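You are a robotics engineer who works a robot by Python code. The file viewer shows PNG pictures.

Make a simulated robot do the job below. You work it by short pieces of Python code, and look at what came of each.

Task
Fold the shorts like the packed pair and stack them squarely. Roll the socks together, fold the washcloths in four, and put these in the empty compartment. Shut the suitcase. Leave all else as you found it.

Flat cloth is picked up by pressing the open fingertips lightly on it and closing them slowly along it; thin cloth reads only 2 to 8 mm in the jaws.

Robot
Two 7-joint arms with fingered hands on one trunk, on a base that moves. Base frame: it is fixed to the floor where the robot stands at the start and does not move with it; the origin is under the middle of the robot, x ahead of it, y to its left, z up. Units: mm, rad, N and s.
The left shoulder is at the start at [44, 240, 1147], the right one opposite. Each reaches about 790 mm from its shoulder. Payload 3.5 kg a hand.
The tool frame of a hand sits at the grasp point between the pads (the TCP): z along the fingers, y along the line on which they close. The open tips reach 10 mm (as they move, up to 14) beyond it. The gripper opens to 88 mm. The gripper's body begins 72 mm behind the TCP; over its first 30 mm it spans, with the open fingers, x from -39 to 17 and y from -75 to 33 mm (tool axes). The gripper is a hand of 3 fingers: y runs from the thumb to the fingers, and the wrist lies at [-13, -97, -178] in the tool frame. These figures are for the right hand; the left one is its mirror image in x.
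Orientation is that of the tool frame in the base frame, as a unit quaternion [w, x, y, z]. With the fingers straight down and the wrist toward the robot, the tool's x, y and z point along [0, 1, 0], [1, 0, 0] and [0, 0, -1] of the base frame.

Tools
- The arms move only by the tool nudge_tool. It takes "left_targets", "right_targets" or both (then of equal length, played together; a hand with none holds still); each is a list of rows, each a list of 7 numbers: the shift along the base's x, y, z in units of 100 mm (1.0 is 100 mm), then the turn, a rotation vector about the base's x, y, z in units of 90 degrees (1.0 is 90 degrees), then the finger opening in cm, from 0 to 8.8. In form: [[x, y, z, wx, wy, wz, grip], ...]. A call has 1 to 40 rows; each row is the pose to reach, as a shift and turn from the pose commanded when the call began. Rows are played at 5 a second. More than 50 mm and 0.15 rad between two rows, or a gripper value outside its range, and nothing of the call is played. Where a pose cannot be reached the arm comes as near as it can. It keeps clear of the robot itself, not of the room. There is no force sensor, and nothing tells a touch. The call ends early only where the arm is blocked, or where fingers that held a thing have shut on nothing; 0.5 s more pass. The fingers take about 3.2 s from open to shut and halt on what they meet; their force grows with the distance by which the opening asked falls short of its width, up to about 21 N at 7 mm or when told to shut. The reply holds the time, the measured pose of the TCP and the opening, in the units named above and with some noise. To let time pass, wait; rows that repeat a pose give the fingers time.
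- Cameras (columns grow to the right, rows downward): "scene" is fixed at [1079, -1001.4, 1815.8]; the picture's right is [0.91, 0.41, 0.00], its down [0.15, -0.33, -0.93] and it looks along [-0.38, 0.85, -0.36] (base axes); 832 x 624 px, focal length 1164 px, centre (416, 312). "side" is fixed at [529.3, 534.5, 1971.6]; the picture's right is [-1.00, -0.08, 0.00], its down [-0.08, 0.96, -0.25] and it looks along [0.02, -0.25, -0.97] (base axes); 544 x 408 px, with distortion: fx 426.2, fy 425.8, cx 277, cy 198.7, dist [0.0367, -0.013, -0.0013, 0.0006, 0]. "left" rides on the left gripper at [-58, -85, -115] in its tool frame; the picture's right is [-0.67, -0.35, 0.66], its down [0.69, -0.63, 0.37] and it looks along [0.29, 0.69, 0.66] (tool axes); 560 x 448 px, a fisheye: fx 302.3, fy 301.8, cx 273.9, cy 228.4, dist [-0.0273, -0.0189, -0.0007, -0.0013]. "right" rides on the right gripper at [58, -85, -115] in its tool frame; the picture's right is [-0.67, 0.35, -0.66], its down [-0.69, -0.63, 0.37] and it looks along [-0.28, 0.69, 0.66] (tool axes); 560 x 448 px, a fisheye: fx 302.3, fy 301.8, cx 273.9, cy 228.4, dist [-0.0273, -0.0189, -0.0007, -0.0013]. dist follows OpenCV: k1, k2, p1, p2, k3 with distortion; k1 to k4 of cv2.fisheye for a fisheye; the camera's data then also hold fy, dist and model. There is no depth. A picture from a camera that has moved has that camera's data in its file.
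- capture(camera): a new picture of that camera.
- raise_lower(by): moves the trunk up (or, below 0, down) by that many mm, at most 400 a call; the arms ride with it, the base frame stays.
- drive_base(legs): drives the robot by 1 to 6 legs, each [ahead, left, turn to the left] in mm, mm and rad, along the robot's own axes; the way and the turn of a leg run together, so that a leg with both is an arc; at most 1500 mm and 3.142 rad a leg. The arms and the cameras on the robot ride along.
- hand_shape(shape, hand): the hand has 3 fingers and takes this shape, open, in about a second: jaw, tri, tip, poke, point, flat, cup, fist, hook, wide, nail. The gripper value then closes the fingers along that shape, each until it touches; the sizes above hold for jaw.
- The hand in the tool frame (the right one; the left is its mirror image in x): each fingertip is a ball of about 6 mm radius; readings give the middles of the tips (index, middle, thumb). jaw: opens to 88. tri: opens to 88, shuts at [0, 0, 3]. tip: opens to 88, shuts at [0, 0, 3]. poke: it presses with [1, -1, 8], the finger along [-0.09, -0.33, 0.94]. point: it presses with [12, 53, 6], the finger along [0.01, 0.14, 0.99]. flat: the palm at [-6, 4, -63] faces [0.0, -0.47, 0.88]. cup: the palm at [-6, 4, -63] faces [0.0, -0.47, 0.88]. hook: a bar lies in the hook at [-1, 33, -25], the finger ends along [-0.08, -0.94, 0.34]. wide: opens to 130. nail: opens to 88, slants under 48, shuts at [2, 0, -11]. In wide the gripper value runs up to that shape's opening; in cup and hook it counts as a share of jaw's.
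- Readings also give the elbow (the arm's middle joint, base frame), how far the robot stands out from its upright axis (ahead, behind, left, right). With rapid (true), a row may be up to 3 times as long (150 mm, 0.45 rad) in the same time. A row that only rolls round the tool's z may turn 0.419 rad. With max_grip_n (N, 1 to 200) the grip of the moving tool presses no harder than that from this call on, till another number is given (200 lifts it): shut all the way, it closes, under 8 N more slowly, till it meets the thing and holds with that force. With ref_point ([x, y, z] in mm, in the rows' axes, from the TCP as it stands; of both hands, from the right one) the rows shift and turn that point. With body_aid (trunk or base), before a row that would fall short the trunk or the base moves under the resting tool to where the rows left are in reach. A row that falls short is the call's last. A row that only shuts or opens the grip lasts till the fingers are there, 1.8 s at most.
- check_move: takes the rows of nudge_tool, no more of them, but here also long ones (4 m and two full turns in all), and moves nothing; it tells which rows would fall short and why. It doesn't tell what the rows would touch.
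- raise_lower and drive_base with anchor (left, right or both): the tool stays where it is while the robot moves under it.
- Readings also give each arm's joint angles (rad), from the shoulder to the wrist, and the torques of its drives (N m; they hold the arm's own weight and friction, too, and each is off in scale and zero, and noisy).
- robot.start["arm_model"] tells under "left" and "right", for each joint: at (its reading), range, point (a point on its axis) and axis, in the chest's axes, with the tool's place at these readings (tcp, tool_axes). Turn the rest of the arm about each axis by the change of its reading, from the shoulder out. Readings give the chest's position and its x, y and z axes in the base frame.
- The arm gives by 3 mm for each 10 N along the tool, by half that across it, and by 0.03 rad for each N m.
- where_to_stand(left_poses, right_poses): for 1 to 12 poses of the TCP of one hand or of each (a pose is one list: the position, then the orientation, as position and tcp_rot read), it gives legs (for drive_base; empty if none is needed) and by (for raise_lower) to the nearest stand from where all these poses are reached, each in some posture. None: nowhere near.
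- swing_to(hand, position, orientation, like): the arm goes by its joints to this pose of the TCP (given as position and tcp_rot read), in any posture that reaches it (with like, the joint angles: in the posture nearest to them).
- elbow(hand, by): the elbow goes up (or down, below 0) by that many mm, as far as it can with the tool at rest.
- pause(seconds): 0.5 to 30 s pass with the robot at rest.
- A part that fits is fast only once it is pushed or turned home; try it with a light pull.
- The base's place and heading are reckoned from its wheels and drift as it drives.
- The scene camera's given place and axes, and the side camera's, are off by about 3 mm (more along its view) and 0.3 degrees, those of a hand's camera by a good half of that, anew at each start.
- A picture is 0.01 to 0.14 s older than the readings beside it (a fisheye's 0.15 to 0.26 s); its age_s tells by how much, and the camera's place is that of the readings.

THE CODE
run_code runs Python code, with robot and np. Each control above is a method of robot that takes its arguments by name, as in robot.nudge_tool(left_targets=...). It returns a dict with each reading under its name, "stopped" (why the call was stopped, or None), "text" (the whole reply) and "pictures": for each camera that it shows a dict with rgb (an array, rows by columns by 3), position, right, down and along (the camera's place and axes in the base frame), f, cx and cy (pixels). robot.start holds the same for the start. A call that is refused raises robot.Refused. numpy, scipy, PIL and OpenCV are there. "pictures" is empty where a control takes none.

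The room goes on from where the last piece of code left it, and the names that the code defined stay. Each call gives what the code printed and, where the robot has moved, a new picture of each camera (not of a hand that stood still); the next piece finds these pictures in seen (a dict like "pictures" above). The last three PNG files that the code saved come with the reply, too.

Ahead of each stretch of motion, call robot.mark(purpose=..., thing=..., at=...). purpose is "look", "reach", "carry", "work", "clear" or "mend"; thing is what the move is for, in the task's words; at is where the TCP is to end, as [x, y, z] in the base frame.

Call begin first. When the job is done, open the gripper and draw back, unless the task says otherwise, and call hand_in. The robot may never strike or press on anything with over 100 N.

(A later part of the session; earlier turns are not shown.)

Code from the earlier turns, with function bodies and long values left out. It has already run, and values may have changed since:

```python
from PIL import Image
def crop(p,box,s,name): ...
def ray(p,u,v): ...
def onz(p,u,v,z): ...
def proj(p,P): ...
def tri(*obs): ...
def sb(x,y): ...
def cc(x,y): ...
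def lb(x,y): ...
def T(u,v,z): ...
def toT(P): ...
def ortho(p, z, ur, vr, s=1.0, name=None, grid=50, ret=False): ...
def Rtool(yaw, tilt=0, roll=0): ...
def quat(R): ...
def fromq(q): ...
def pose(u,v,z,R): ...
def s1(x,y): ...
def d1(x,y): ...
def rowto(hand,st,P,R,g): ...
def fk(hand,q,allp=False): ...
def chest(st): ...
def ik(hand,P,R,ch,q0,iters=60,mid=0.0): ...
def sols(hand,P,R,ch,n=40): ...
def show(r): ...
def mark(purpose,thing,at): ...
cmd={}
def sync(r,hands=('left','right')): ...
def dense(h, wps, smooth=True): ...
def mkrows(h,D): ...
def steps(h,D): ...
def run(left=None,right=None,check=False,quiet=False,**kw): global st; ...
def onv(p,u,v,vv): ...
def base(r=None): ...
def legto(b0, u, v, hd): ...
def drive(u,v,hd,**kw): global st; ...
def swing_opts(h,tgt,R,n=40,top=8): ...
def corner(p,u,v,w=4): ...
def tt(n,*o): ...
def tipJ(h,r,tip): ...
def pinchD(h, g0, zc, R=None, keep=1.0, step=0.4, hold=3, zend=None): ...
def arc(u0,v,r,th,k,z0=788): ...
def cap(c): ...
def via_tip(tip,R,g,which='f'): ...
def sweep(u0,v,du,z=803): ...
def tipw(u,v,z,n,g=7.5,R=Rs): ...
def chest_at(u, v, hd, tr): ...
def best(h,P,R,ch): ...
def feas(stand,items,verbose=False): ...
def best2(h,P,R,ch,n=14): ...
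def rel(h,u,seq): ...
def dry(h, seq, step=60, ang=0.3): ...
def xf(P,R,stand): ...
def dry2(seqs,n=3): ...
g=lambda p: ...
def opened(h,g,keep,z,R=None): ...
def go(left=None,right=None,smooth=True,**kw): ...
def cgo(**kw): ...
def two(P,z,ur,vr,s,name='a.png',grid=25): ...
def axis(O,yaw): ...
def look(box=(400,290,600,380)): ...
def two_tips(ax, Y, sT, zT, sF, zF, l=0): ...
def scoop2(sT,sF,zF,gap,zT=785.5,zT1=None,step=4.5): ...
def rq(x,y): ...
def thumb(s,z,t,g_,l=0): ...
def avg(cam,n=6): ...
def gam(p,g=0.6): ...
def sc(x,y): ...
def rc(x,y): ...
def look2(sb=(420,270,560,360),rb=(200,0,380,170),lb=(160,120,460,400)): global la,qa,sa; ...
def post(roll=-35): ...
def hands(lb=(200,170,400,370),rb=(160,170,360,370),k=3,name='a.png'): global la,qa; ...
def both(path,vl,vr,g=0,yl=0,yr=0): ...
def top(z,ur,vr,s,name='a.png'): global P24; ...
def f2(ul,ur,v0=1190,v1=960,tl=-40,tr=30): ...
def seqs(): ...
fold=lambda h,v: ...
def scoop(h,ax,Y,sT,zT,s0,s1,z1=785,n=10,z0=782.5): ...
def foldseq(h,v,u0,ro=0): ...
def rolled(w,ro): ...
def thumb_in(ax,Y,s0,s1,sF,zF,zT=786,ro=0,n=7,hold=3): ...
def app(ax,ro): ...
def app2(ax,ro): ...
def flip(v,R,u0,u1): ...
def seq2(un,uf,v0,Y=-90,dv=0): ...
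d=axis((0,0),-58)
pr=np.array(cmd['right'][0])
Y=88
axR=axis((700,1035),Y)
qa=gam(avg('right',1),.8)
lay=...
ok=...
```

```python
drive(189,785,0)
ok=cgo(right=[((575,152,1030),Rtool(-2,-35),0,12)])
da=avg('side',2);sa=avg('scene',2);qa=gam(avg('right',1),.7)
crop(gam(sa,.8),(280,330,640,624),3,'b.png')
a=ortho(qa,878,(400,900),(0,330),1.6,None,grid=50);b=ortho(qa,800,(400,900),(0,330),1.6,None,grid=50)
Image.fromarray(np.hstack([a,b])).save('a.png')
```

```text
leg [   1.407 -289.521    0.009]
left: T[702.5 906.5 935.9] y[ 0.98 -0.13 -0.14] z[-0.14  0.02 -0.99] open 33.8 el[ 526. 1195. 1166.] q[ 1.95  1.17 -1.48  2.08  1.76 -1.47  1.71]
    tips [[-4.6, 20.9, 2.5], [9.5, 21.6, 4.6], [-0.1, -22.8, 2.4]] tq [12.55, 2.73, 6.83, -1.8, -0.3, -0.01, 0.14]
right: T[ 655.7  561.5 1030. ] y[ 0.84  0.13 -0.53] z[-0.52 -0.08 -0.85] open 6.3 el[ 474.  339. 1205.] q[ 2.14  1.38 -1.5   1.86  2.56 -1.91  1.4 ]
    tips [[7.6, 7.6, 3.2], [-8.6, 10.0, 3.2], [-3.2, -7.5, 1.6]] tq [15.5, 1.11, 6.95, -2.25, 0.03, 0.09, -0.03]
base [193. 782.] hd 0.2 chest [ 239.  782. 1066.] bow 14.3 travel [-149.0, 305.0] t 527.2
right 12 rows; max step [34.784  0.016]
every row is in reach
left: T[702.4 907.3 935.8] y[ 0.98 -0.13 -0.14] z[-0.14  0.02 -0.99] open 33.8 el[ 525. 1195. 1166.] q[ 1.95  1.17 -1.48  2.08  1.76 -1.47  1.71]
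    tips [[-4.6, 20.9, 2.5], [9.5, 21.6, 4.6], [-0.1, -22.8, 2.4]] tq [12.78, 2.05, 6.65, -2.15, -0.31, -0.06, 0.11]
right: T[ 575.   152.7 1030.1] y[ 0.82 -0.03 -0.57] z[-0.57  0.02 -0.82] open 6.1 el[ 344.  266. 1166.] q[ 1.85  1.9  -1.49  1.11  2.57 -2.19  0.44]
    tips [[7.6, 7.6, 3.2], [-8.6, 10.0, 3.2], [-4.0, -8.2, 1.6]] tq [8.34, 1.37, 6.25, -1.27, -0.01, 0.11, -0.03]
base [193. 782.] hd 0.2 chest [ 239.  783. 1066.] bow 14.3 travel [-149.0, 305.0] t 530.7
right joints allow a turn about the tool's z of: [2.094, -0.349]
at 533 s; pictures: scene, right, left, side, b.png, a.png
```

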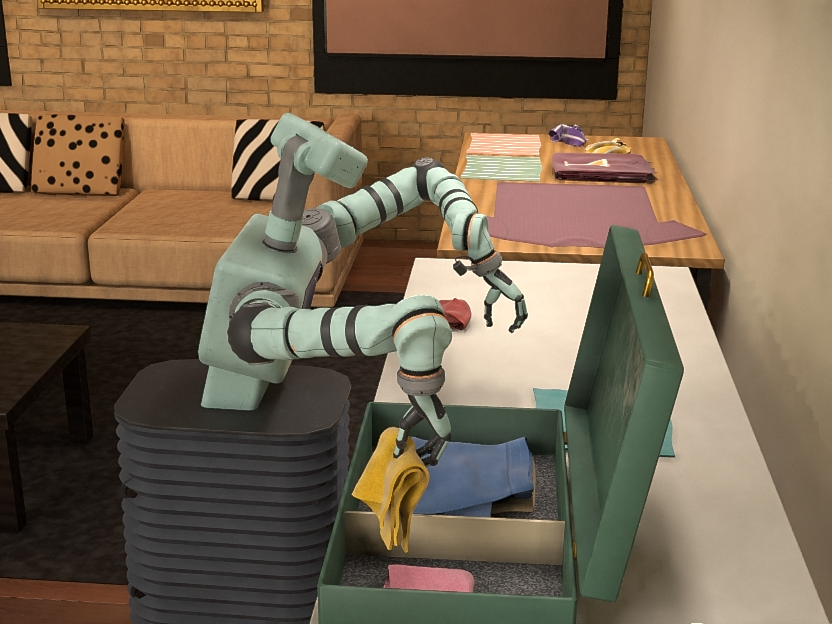

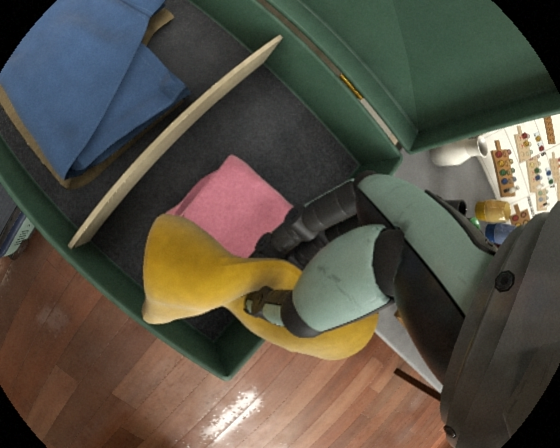

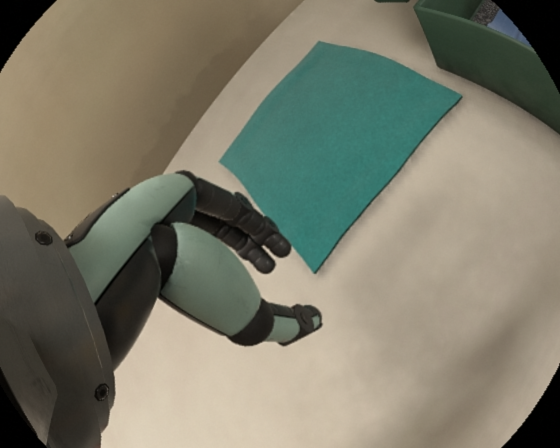

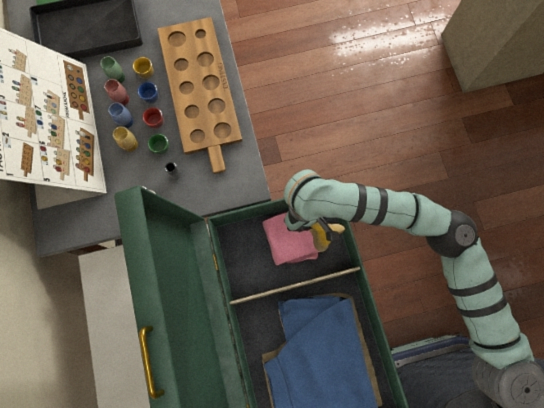

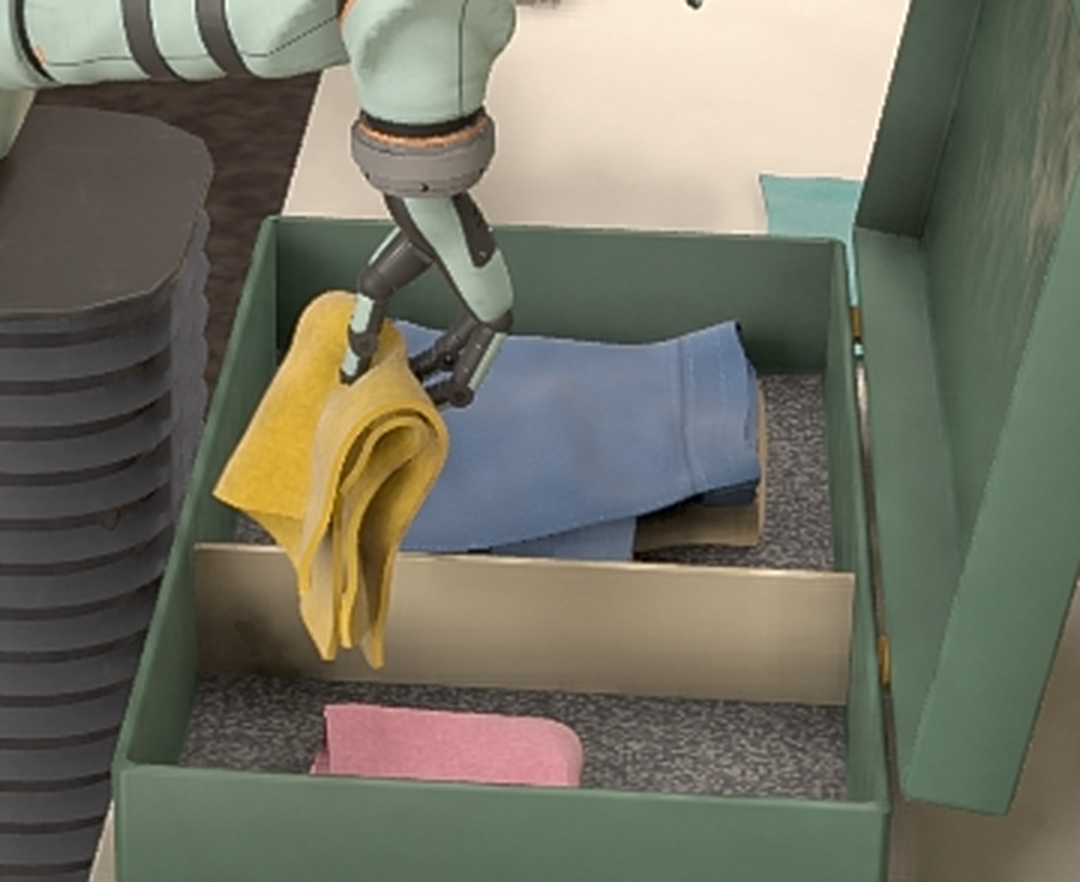

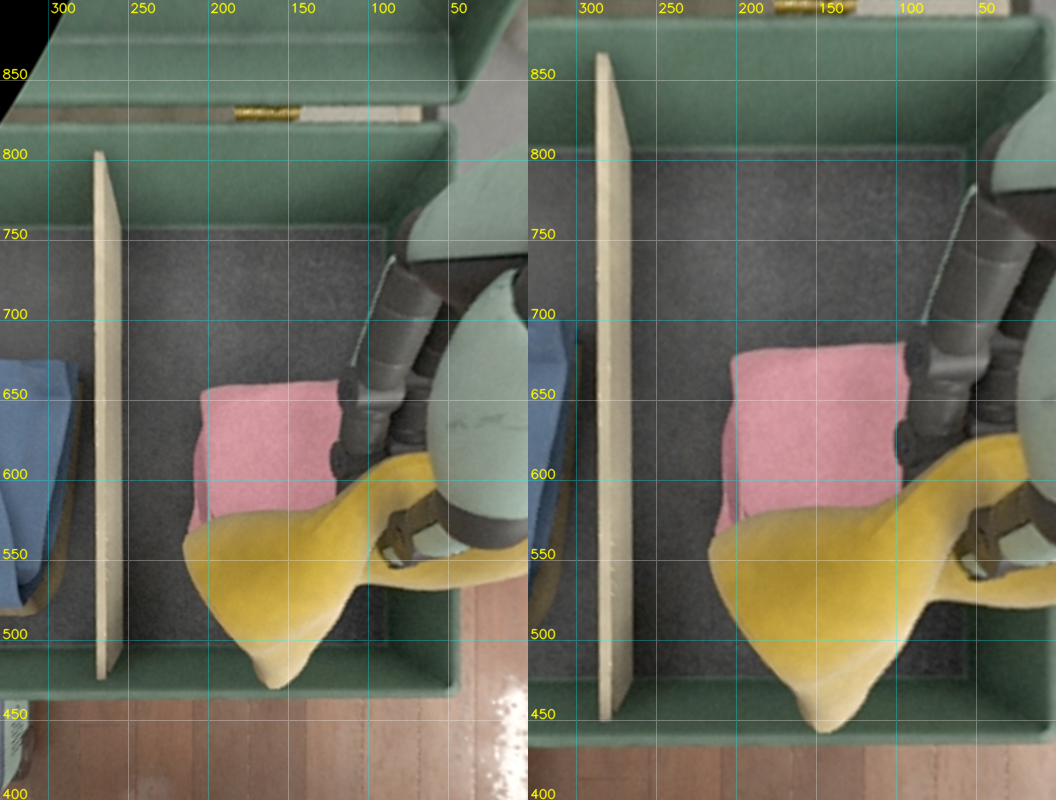

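```python
print(toT(onz(sa,406,552,890)).round(),toT(onz(sa,406,552,905)).round())
ok=cgo(right=[((572,146,985),Rtool(-8,-37),0,3),((556,134,945),Rtool(-9,-40),0,3),((570,132,922),Rtool(-8,-39),0,2),((603,131,900),Rtool(-6,-37),0,2),((634,130,866),Rtool(-4,-35),0,3),((650,130,824),Rtool(-3,-33),0,4)])
sa=avg('scene',2);qa=gam(avg('right',1),.7)
crop(gam(sa,.8),(280,370,600,624),3.4,'b.png')
ortho(qa,815,(450,830),(30,300),2.4,'a.png',grid=50)
```

```text
[553. 122. 890.] [555.  99. 905.]
right 17 rows; max step [20.467  0.037]
every row is in reach
left: T[702.2 907.3 935.9] y[ 0.98 -0.13 -0.14] z[-0.14  0.02 -0.99] open 33.8 el[ 526. 1195. 1166.] q[ 1.95  1.17 -1.48  2.08  1.76 -1.47  1.71]
    tips [[-4.6, 20.9, 2.5], [9.5, 21.6, 4.6], [-0.1, -22.8, 2.4]] tq [12.21, 2.03, 6.58, -2.53, -0.26, -0.05, 0.11]
right: T[650.7 130.5 824.9] y[ 0.84 -0.04 -0.55] z[-0.55  0.03 -0.84] open 5.8 el[ 436.  281. 1098.] q[ 1.44  1.53 -1.74  0.77  2.59 -1.44 -0.08]
    tips [[7.6, 7.6, 3.2], [-8.6, 10.0, 3.2], [-4.0, -8.2, 1.6]] tq [10.67, 8.16, 3.54, -2.42, 0.04, 0.19, 0.01]
base [193. 782.] hd 0.2 chest [ 239.  783. 1066.] bow 14.3 travel [-149.0, 305.0] t 536.5
right joints allow a turn about the tool's z of: [1.92, -0.175]
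at 537 s; pictures: scene, right, side, b.png, a.png
```

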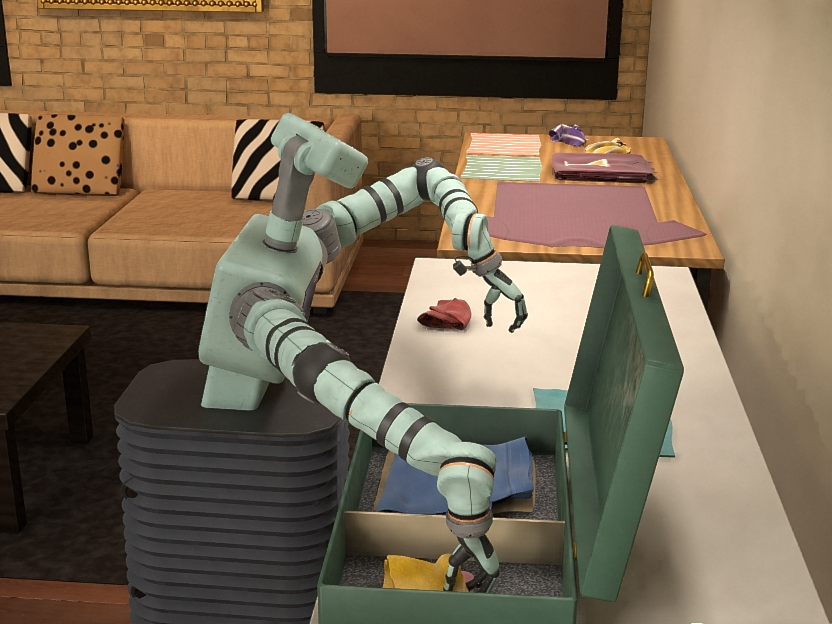

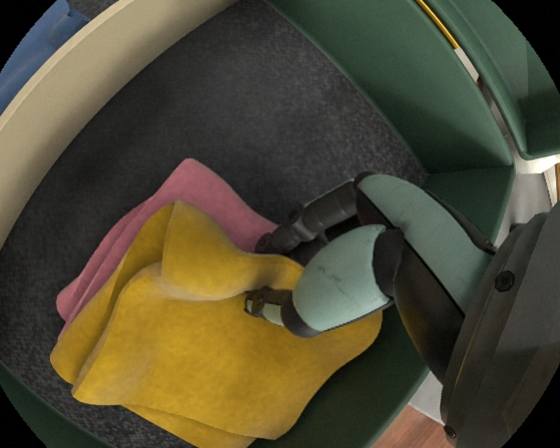

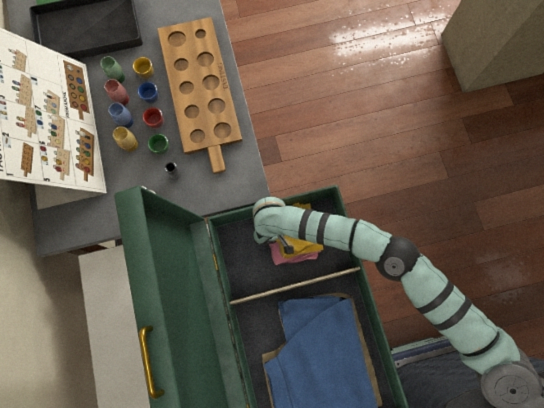

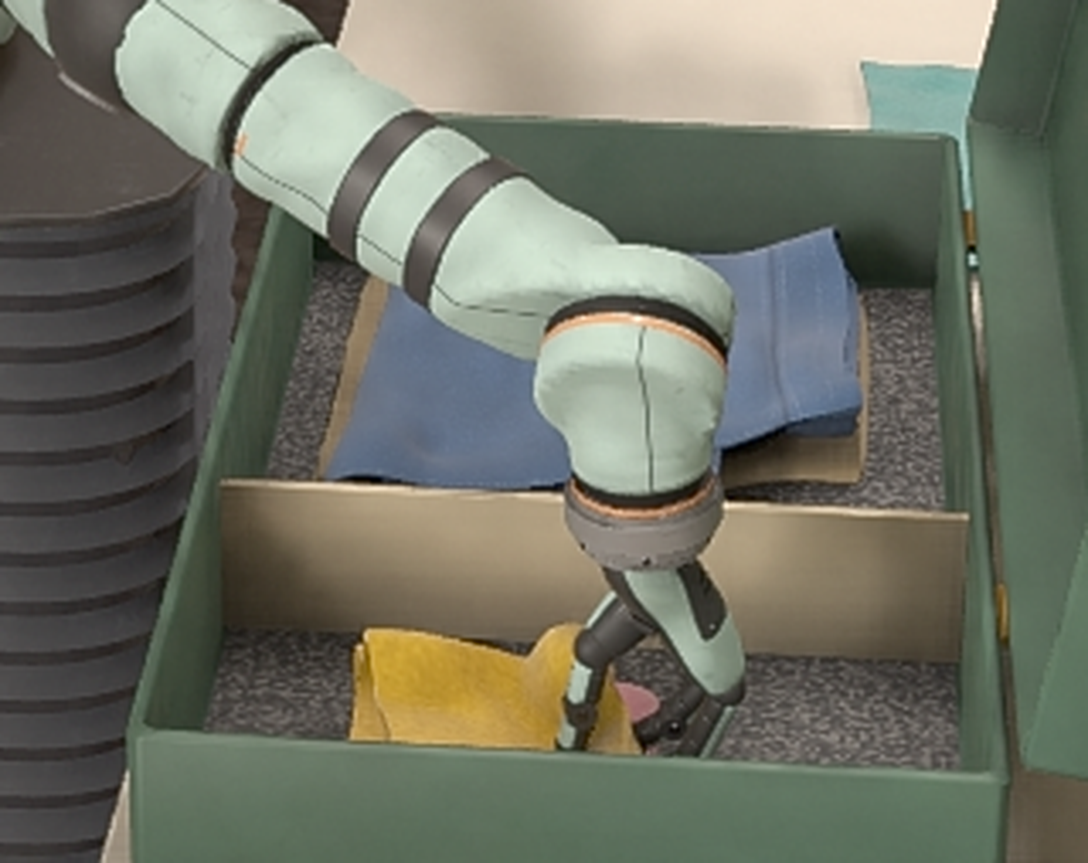

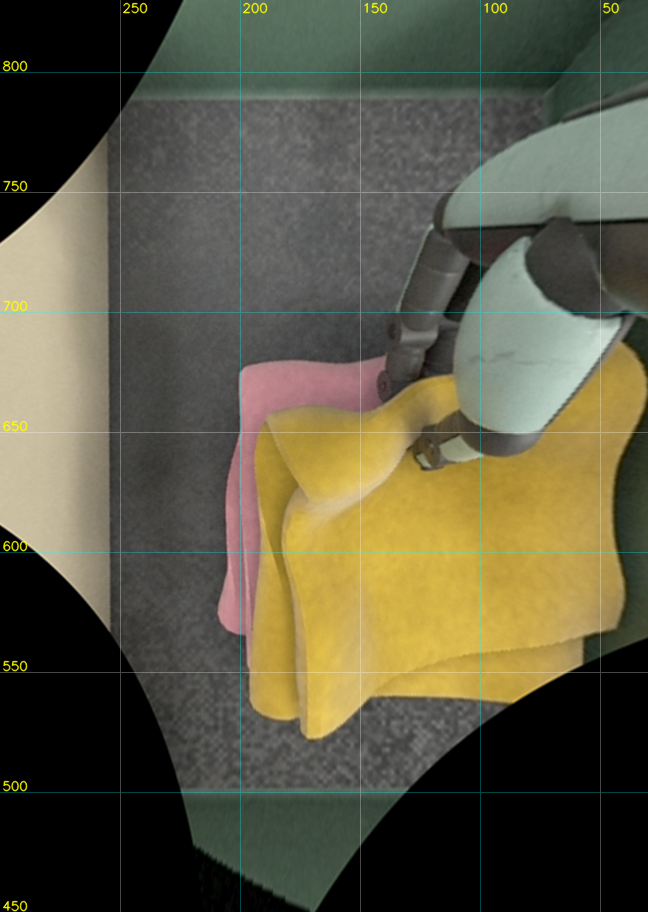

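```python
mark('clear','yellow washcloth',(620,150,945))
ok=cgo(right=[((657,134,826),Rtool(-3,-32),1.0,2),((662,135,828),Rtool(-3,-29),2.0,3),((684,135,836),Rtool(-2,-20),3.6,4),((684,138,875),Rtool(0,-12),3.8,3),((625,155,945),Rtool(0,-10),3.6,4)])
qa=gam(avg('right',2),.7);da=gam(avg('side',3),.7)
a=ortho(qa,815,(450,830),(30,300),2.4,None,grid=50);b=ortho(da,815,(450,830),(30,300),2.4,None,grid=50)
Image.fromarray(np.hstack([a,b])).save('a.png')
la=gam(avg('left',2),.8);ortho(la,781,(720,1100),(600,1000),2,'b.png',grid=50)
```

```text
right 16 rows; max step [31.299  0.048]
every row is in reach
left: T[702.5 906.9 935.7] y[ 0.98 -0.13 -0.14] z[-0.14  0.02 -0.99] open 33.8 el[ 526. 1195. 1165.] q[ 1.95  1.17 -1.48  2.08  1.76 -1.47  1.71]
    tips [[-4.6, 20.9, 2.5], [9.5, 21.6, 4.6], [-0.1, -22.8, 2.4]] tq [13.04, 2.85, 6.85, -1.8, -0.29, -0.01, 0.12]
right: T[624.7 155.4 944.5] y[ 0.99 -0.   -0.17] z[-0.17 -0.   -0.99] open 36.2 el[ 296.  263. 1166.] q[ 1.51  2.06 -1.51  1.41  2.44 -1.17 -0.07]
    tips [[5.2, 23.8, 3.3], [-9.8, 23.8, 3.3], [0.5, -25.5, 3.1]] tq [5.27, 5.41, 7.15, -2.41, 0.1, 0.15, 0.01]
base [193. 782.] hd 0.2 chest [ 239.  782. 1066.] bow 14.3 travel [-149.0, 305.0] t 540.2
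right joints allow a turn about the tool's z of: [2.094, -0.349]
at 540 s; pictures: scene, right, side, a.png, b.png
```

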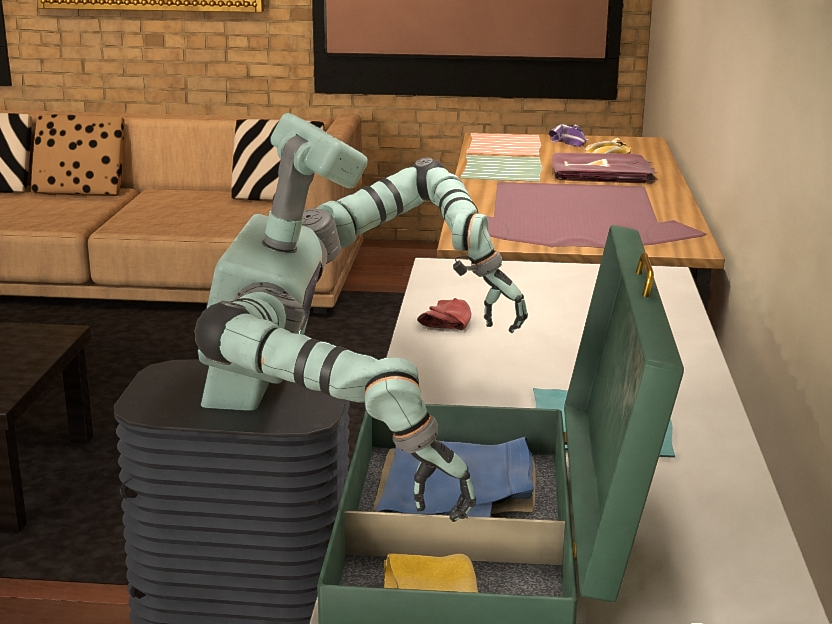

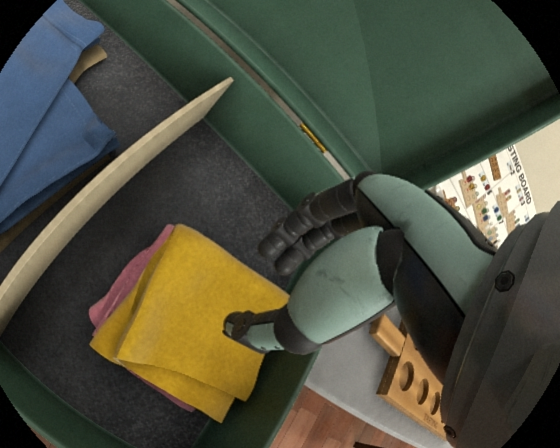

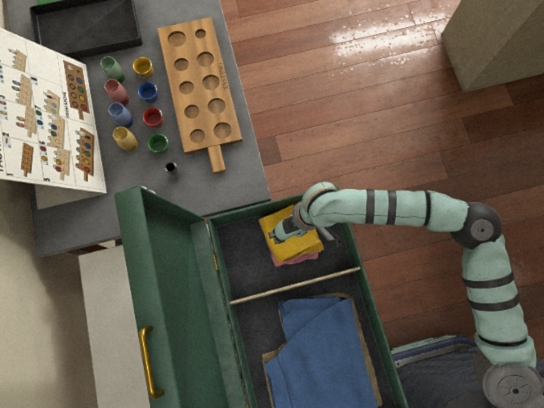

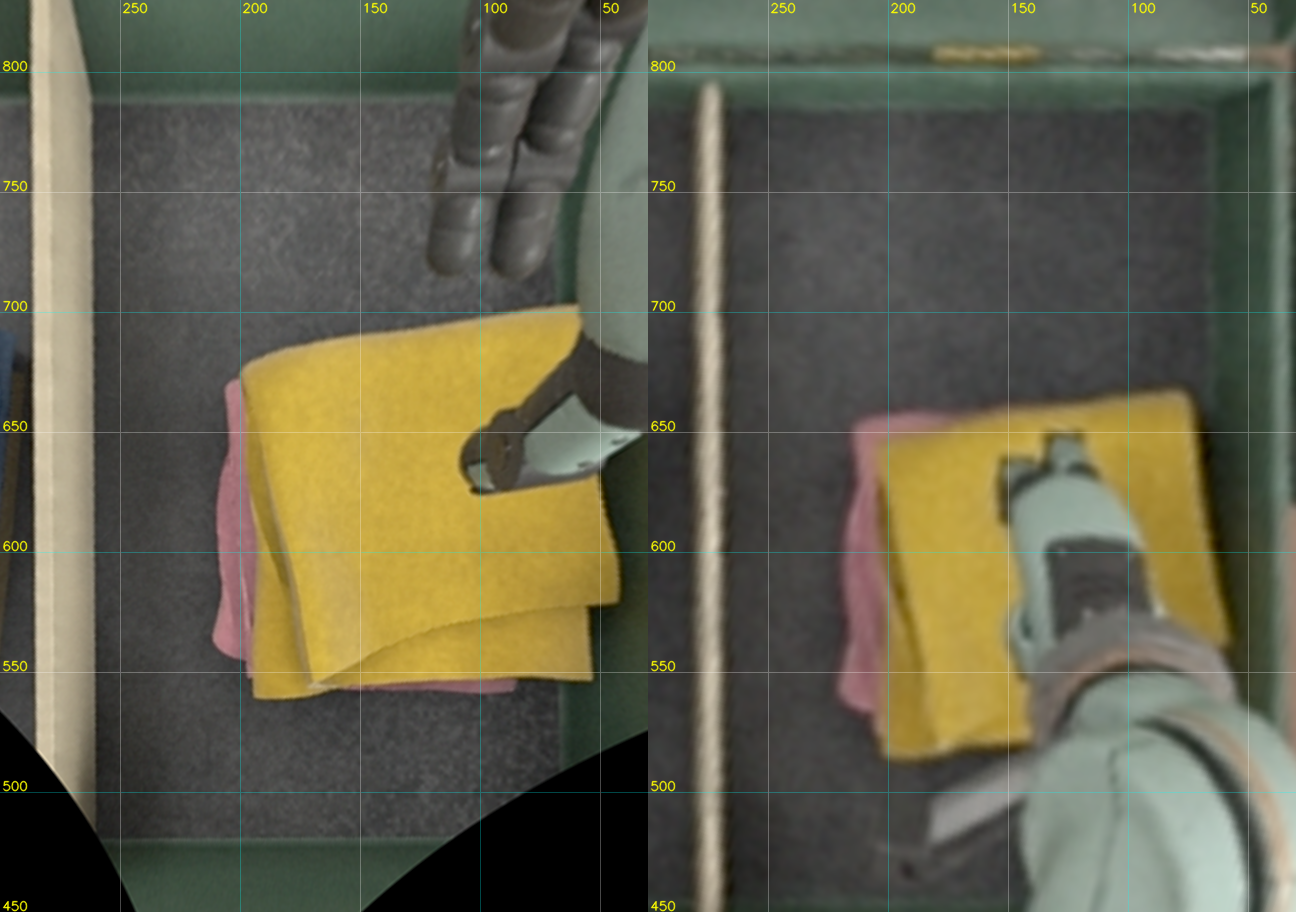

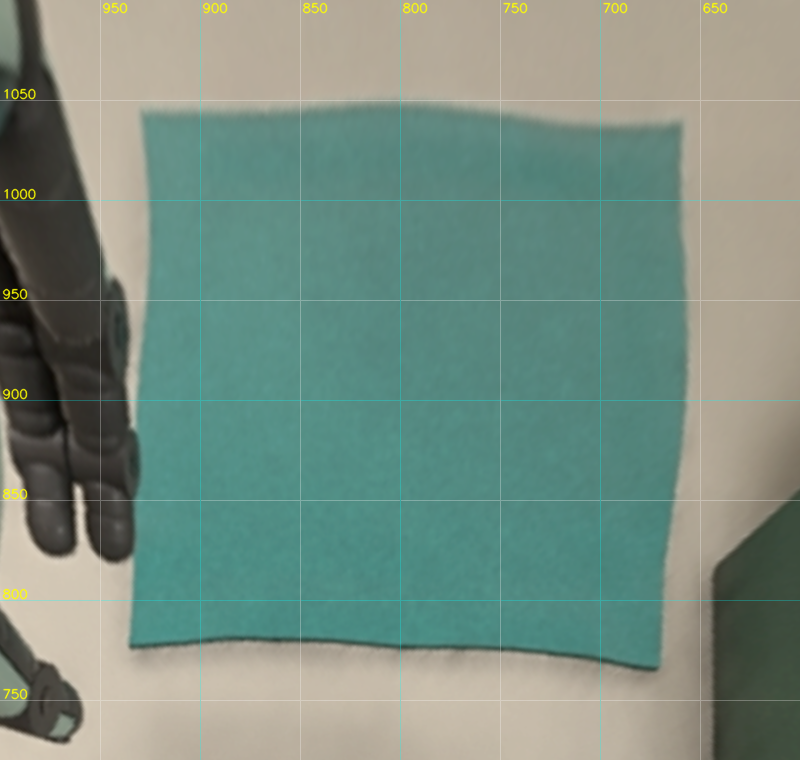

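```python
axL=axis((778,914),0);axR=axis((769,692),0)
mark('reach','teal washcloth',axR(20,789))
WR=[((640,450,955),Rtool(0,-10,-2),3.4,8),((745,695,925),Rtool(0,-6,-5),3.3,7),rolled(two_tips(axR,0,-12,812,33,810)+(5,),-4)]
WL=[(None,None,None,8),((750,912,900),Rtool(0,-5),3.3,7),two_tips(axL,0,-12,812,33,810)+(5,)]
ok=cgo(left=WL,right=WR)
top(780,(730,880),(630,970),2)
```

```text
left 22 rows; max step [25.624  0.018]
right 22 rows; max step [43.489  0.013]
every row is in reach
left: T[788.8 914.7 813.2] y[ 1.    0.   -0.04] z[-0.04 -0.   -1.  ] open 33.8 el[ 560. 1167. 1083.] q[ 1.68  0.96 -1.54  1.78  1.3  -1.29  1.77]
    tips [[-4.6, 20.9, 2.5], [9.5, 21.6, 4.6], [-0.1, -22.8, 2.4]] tq [15.12, 3.64, 7.59, -0.23, -0.24, 0.0, 0.04]
right: T[779.6 692.  814.4] y[ 1.   -0.   -0.04] z[-0.04 -0.07 -1.  ] open 34.0 el[ 578.  433. 1061.] q[ 1.63  0.84 -1.43  1.76  1.34 -1.53  1.86]
    tips [[4.7, 22.9, 2.5], [-8.9, 22.4, 3.1], [0.5, -23.4, 2.2]] tq [19.35, 4.2, 7.51, -0.67, -0.23, -0.1, -0.03]
base [193. 782.] hd 0.2 chest [ 240.  784. 1065.] bow 14.4 travel [-149.0, 305.0] t 545.7
left joints allow a turn about the tool's z of: [2.443, -1.745]
right joints allow a turn about the tool's z of: [1.571, -2.443]
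at 546 s; pictures: scene, right, left, side, a.png
```

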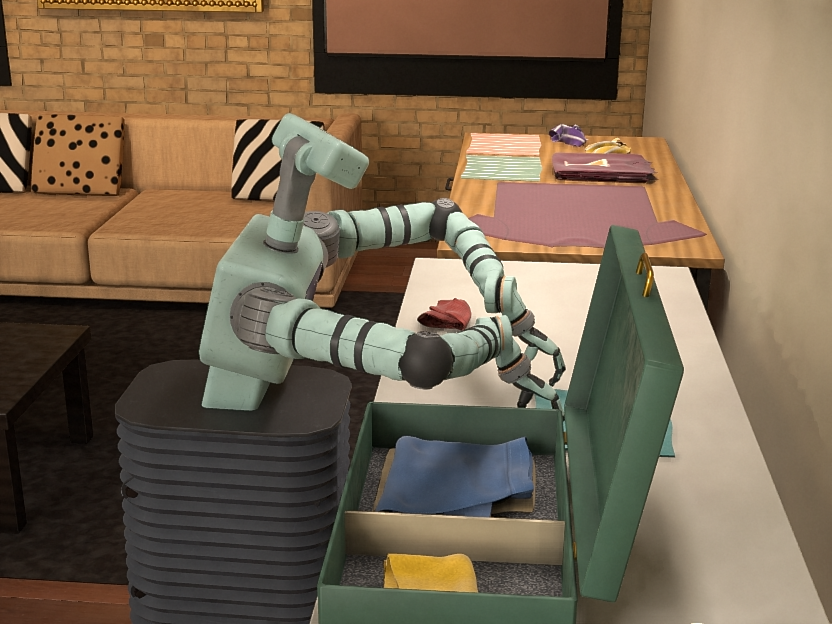

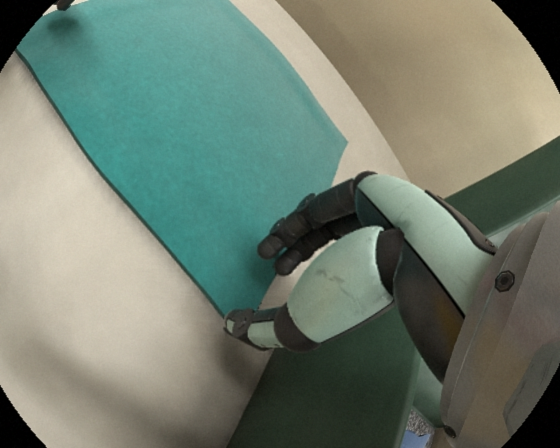

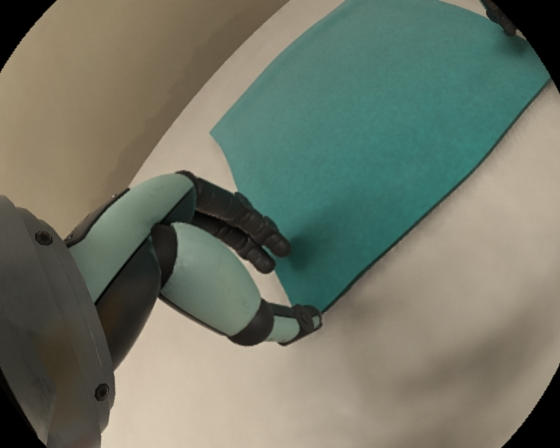

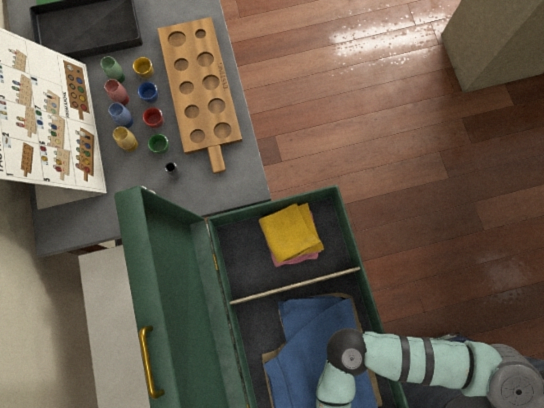

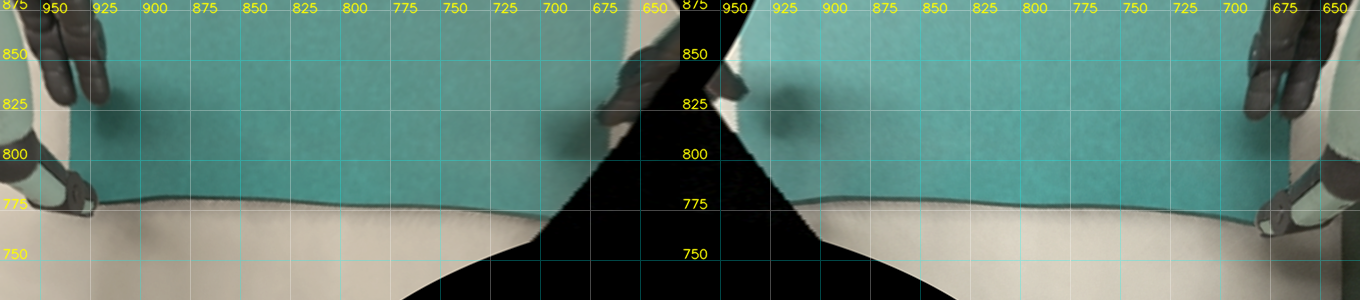

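```python
zT,zF=786.5,784.2
DL=dense('left',[two_tips(axL,0,-12,zT,33,zF)+(4,)]);DR=dense('right',[rolled(two_tips(axR,0,-12,zT,33,zF)+(4,),-3)])
fs=np.linspace(0,1,8)[1:]
run(DL+[two_tips(axL,0,-12+23*f,zT,33,zF) for f in fs],DR+[rolled(two_tips(axR,0,-12+23*f,zT,33,zF),-3) for f in fs])
hands()
```

```text
left: T[800.1 914.  791.8] y[ 0.99 -0.   -0.1 ] z[-0.1  -0.   -0.99] open 9.5 el[ 568. 1152. 1073.] q[ 1.66  0.9  -1.57  1.64  1.35 -1.22  1.66]
    tips [[-5.4, 7.9, 2.6], [8.6, 6.9, 0.8], [-1.2, -6.0, 0.5]] tq [10.52, 2.73, 2.69, -1.39, 0.01, -0.21, 0.0]
right: T[790.8 692.9 791.9] y[ 1.  -0.  -0.1] z[-0.1  -0.05 -0.99] open 10.6 el[ 580.  442. 1046.] q[ 1.58  0.79 -1.43  1.63  1.35 -1.45  1.75]
    tips [[4.6, 9.7, 2.0], [-10.3, 10.2, 2.1], [1.8, -4.9, 0.4]] tq [15.45, 3.7, 4.67, -1.22, 0.14, -0.16, -0.16]
base [193. 782.] hd 0.2 chest [ 237.  784. 1067.] bow 14.1 travel [-149.0, 305.0] t 548.4
left joints allow a turn about the tool's z of: [1.92, -1.745]
right joints allow a turn about the tool's z of: [1.571, -2.094]
at 548 s; pictures: scene, right, left, side, a.png
```

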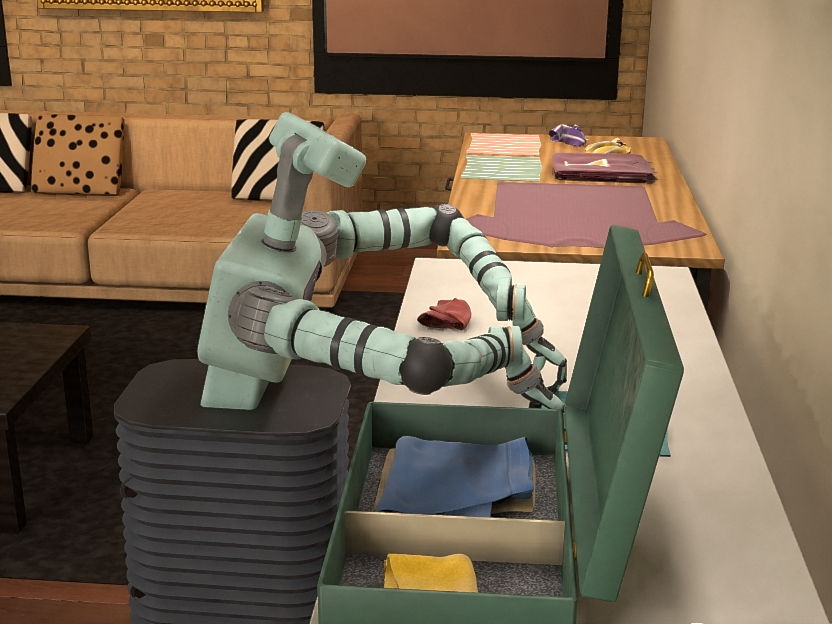

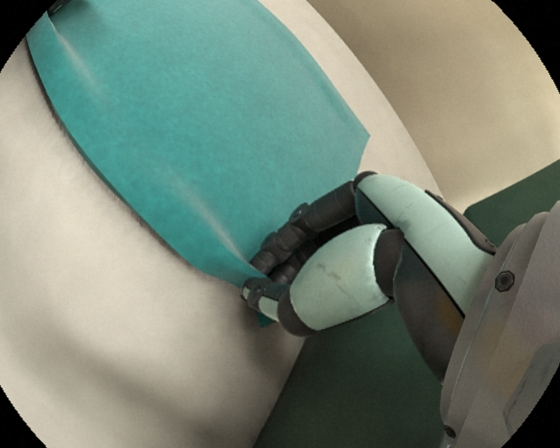

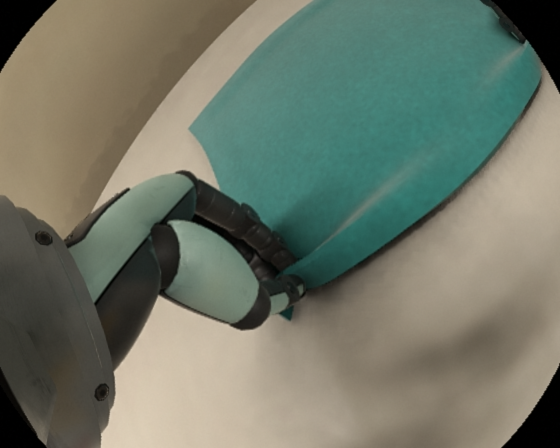

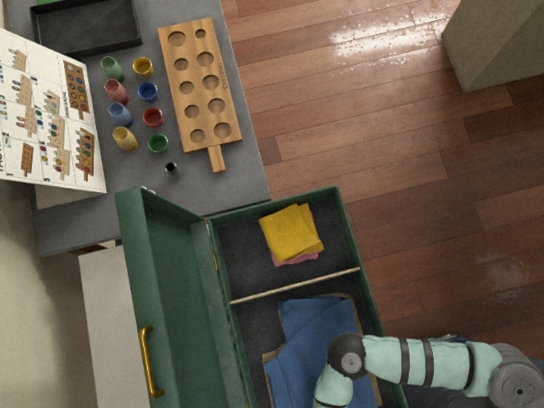

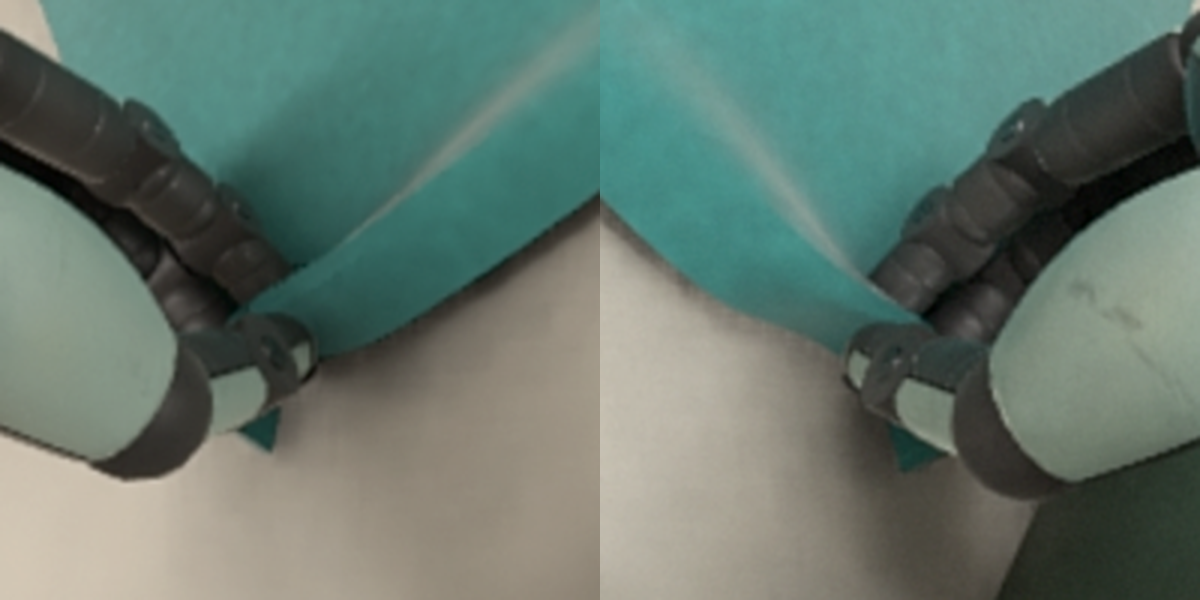

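```python
mark('work','teal washcloth',(590,690,882))
pl,Rl,_=cmd['left'];pr,Rr,_=cmd['right']
run([(pl+[2,0,.5],Rl,0.0)]*3,[(pr+[2,0,.5],Rr,0.0)]*3,quiet=True)
ok=cgo(left=[((785,914,820),Rtool(0,-4),0,3),((700,914,862),Rtool(0,-12),0,4),((585,914,882),Rtool(0,-25),0,6)],
       right=[((778,692,820),Rtool(0,-4,-4),0,3),((697,692,862),Rtool(0,-12,-5),0,4),((582,692,882),Rtool(0,-25,-6),0,6)])
top(780,(520,860),(620,980),1.8)
hands(name='b.png')
```

```text
left 13 rows; max step [27.429  0.038]
right 13 rows; max step [26.459  0.038]
every row is in reach
left: T[585.3 914.2 881.5] y[ 0.91  0.   -0.42] z[-0.42 -0.   -0.91] open 1.6 el[ 522. 1201. 1160.] q[ 1.92  1.18 -1.57  2.33  1.93 -1.53  2.02]
    tips [[-4.7, 5.9, 2.6], [10.2, 4.9, 3.0], [-0.2, -3.8, 1.2]] tq [10.74, 1.85, 5.81, -1.6, -0.18, -0.17, 0.02]
right: T[582.2 692.7 882.9] y[ 0.91 -0.   -0.42] z[-0.42 -0.11 -0.9 ] open 5.0 el[ 561.  417. 1145.] q[ 1.9   0.98 -1.47  2.26  2.04 -1.76  2.18]
    tips [[0.5, 7.9, 3.1], [-9.4, 5.6, 1.7], [1.7, -4.2, 1.6]] tq [14.9, 3.13, 6.11, -1.39, -0.08, -0.22, -0.05]
base [193. 782.] hd 0.2 chest [ 239.  784. 1066.] bow 14.3 travel [-149.0, 305.0] t 553.5
left joints allow a turn about the tool's z of: [1.92, -1.396]
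right joints allow a turn about the tool's z of: [1.222, -2.094]
at 554 s; pictures: scene, right, left, side, a.png, b.png
```

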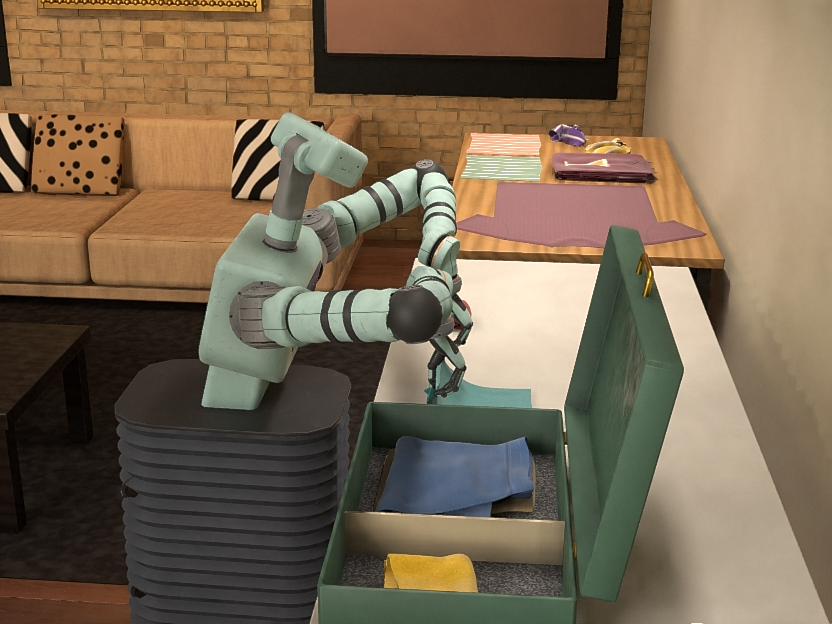

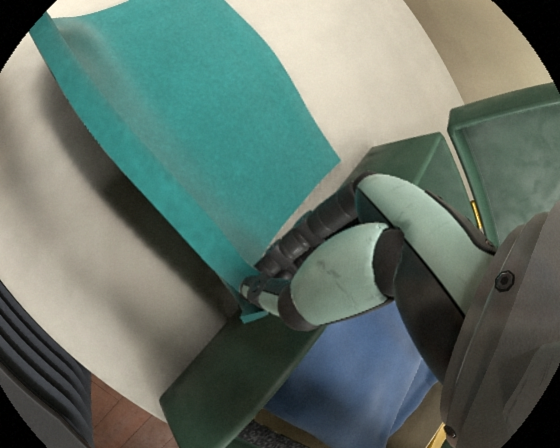

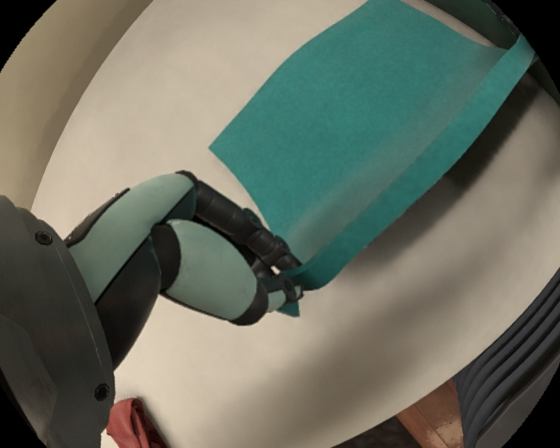

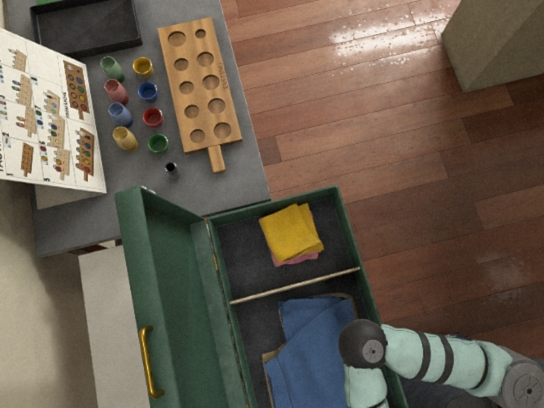

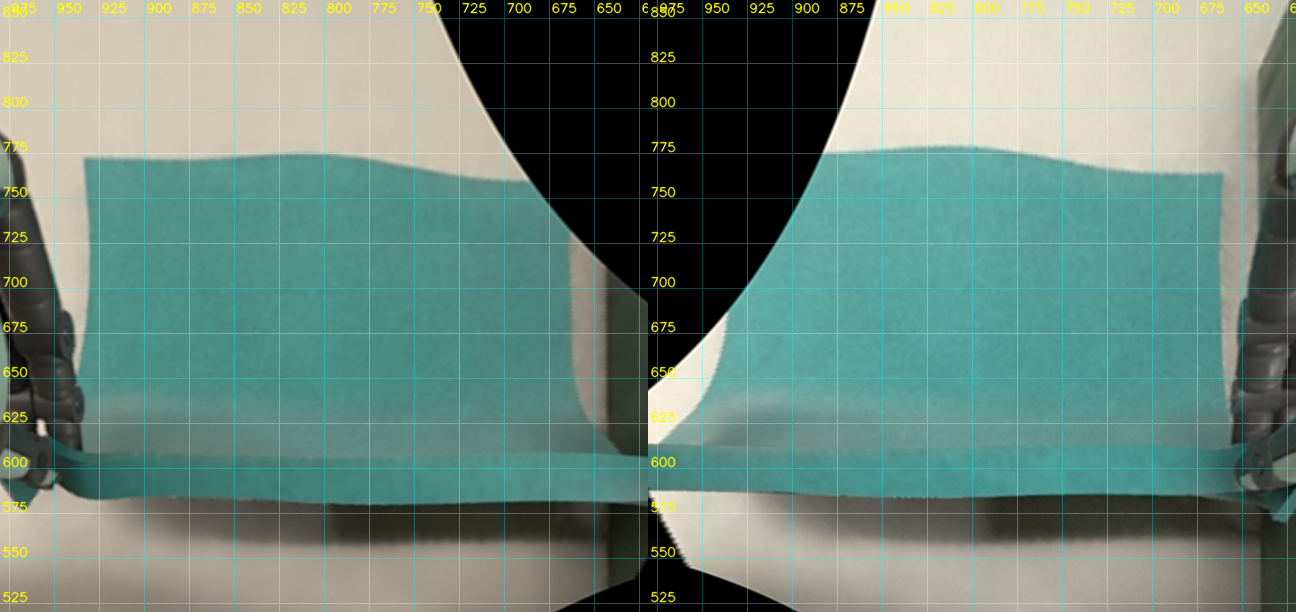

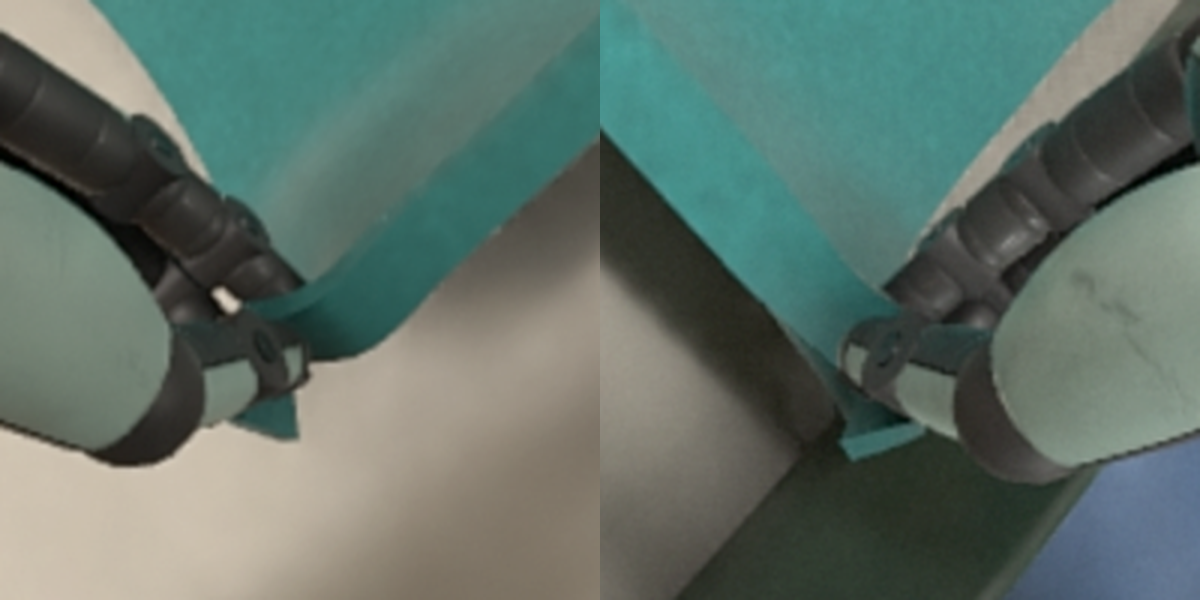

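```python
mark('work','teal washcloth',(737,687,798))
ok=cgo(left=[((640,913,880),Rtool(0,-32),0,4),((700,912,860),Rtool(0,-39),0,3),((736,911,824),Rtool(0,-43),0,3),((747,911,797),Rtool(0,-44),0,3)],
       right=[((632,690,880),Rtool(0,-32,-7),0,4),((691,689,860),Rtool(0,-39,-8),0,3),((726,688,824),Rtool(0,-43,-8),0,3),((737,687,797),Rtool(0,-44,-8),0,3)])
top(785,(580,840),(620,980),1.9)
hands(name='b.png')
```

```text
left 13 rows; max step [23.156  0.041]
right 13 rows; max step [22.983  0.041]
every row is in reach
left: T[747.2 911.2 798.2] y[ 0.72 -0.   -0.69] z[-0.69 -0.   -0.72] open 0.5 el[ 585. 1106. 1070.] q[ 1.7   0.74 -1.55  1.22  2.27 -1.65  1.29]
    tips [[-5.7, 5.9, 2.7], [8.6, 5.4, 2.7], [-0.2, -3.8, 1.2]] tq [13.57, 3.71, 4.12, -1.57, -0.55, -0.3, -0.06]
right: T[736.9 687.6 797.7] y[ 0.72  0.   -0.69] z[-0.68 -0.14 -0.72] open 5.0 el[ 595.  493. 1055.] q[ 1.67  0.64 -1.45  1.21  2.2  -1.83  1.41]
    tips [[1.2, 8.3, 2.3], [-9.4, 5.6, 1.7], [3.6, -4.2, 1.6]] tq [18.85, 4.97, 5.08, -1.42, -0.48, -0.38, -0.16]
base [193. 782.] hd 0.2 chest [ 239.  784. 1067.] bow 14.2 travel [-149.0, 305.0] t 556.6
left joints allow a turn about the tool's z of: [1.396, -1.222]
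right joints allow a turn about the tool's z of: [1.222, -1.396]
at 557 s; pictures: scene, right, left, side, a.png, b.png
```

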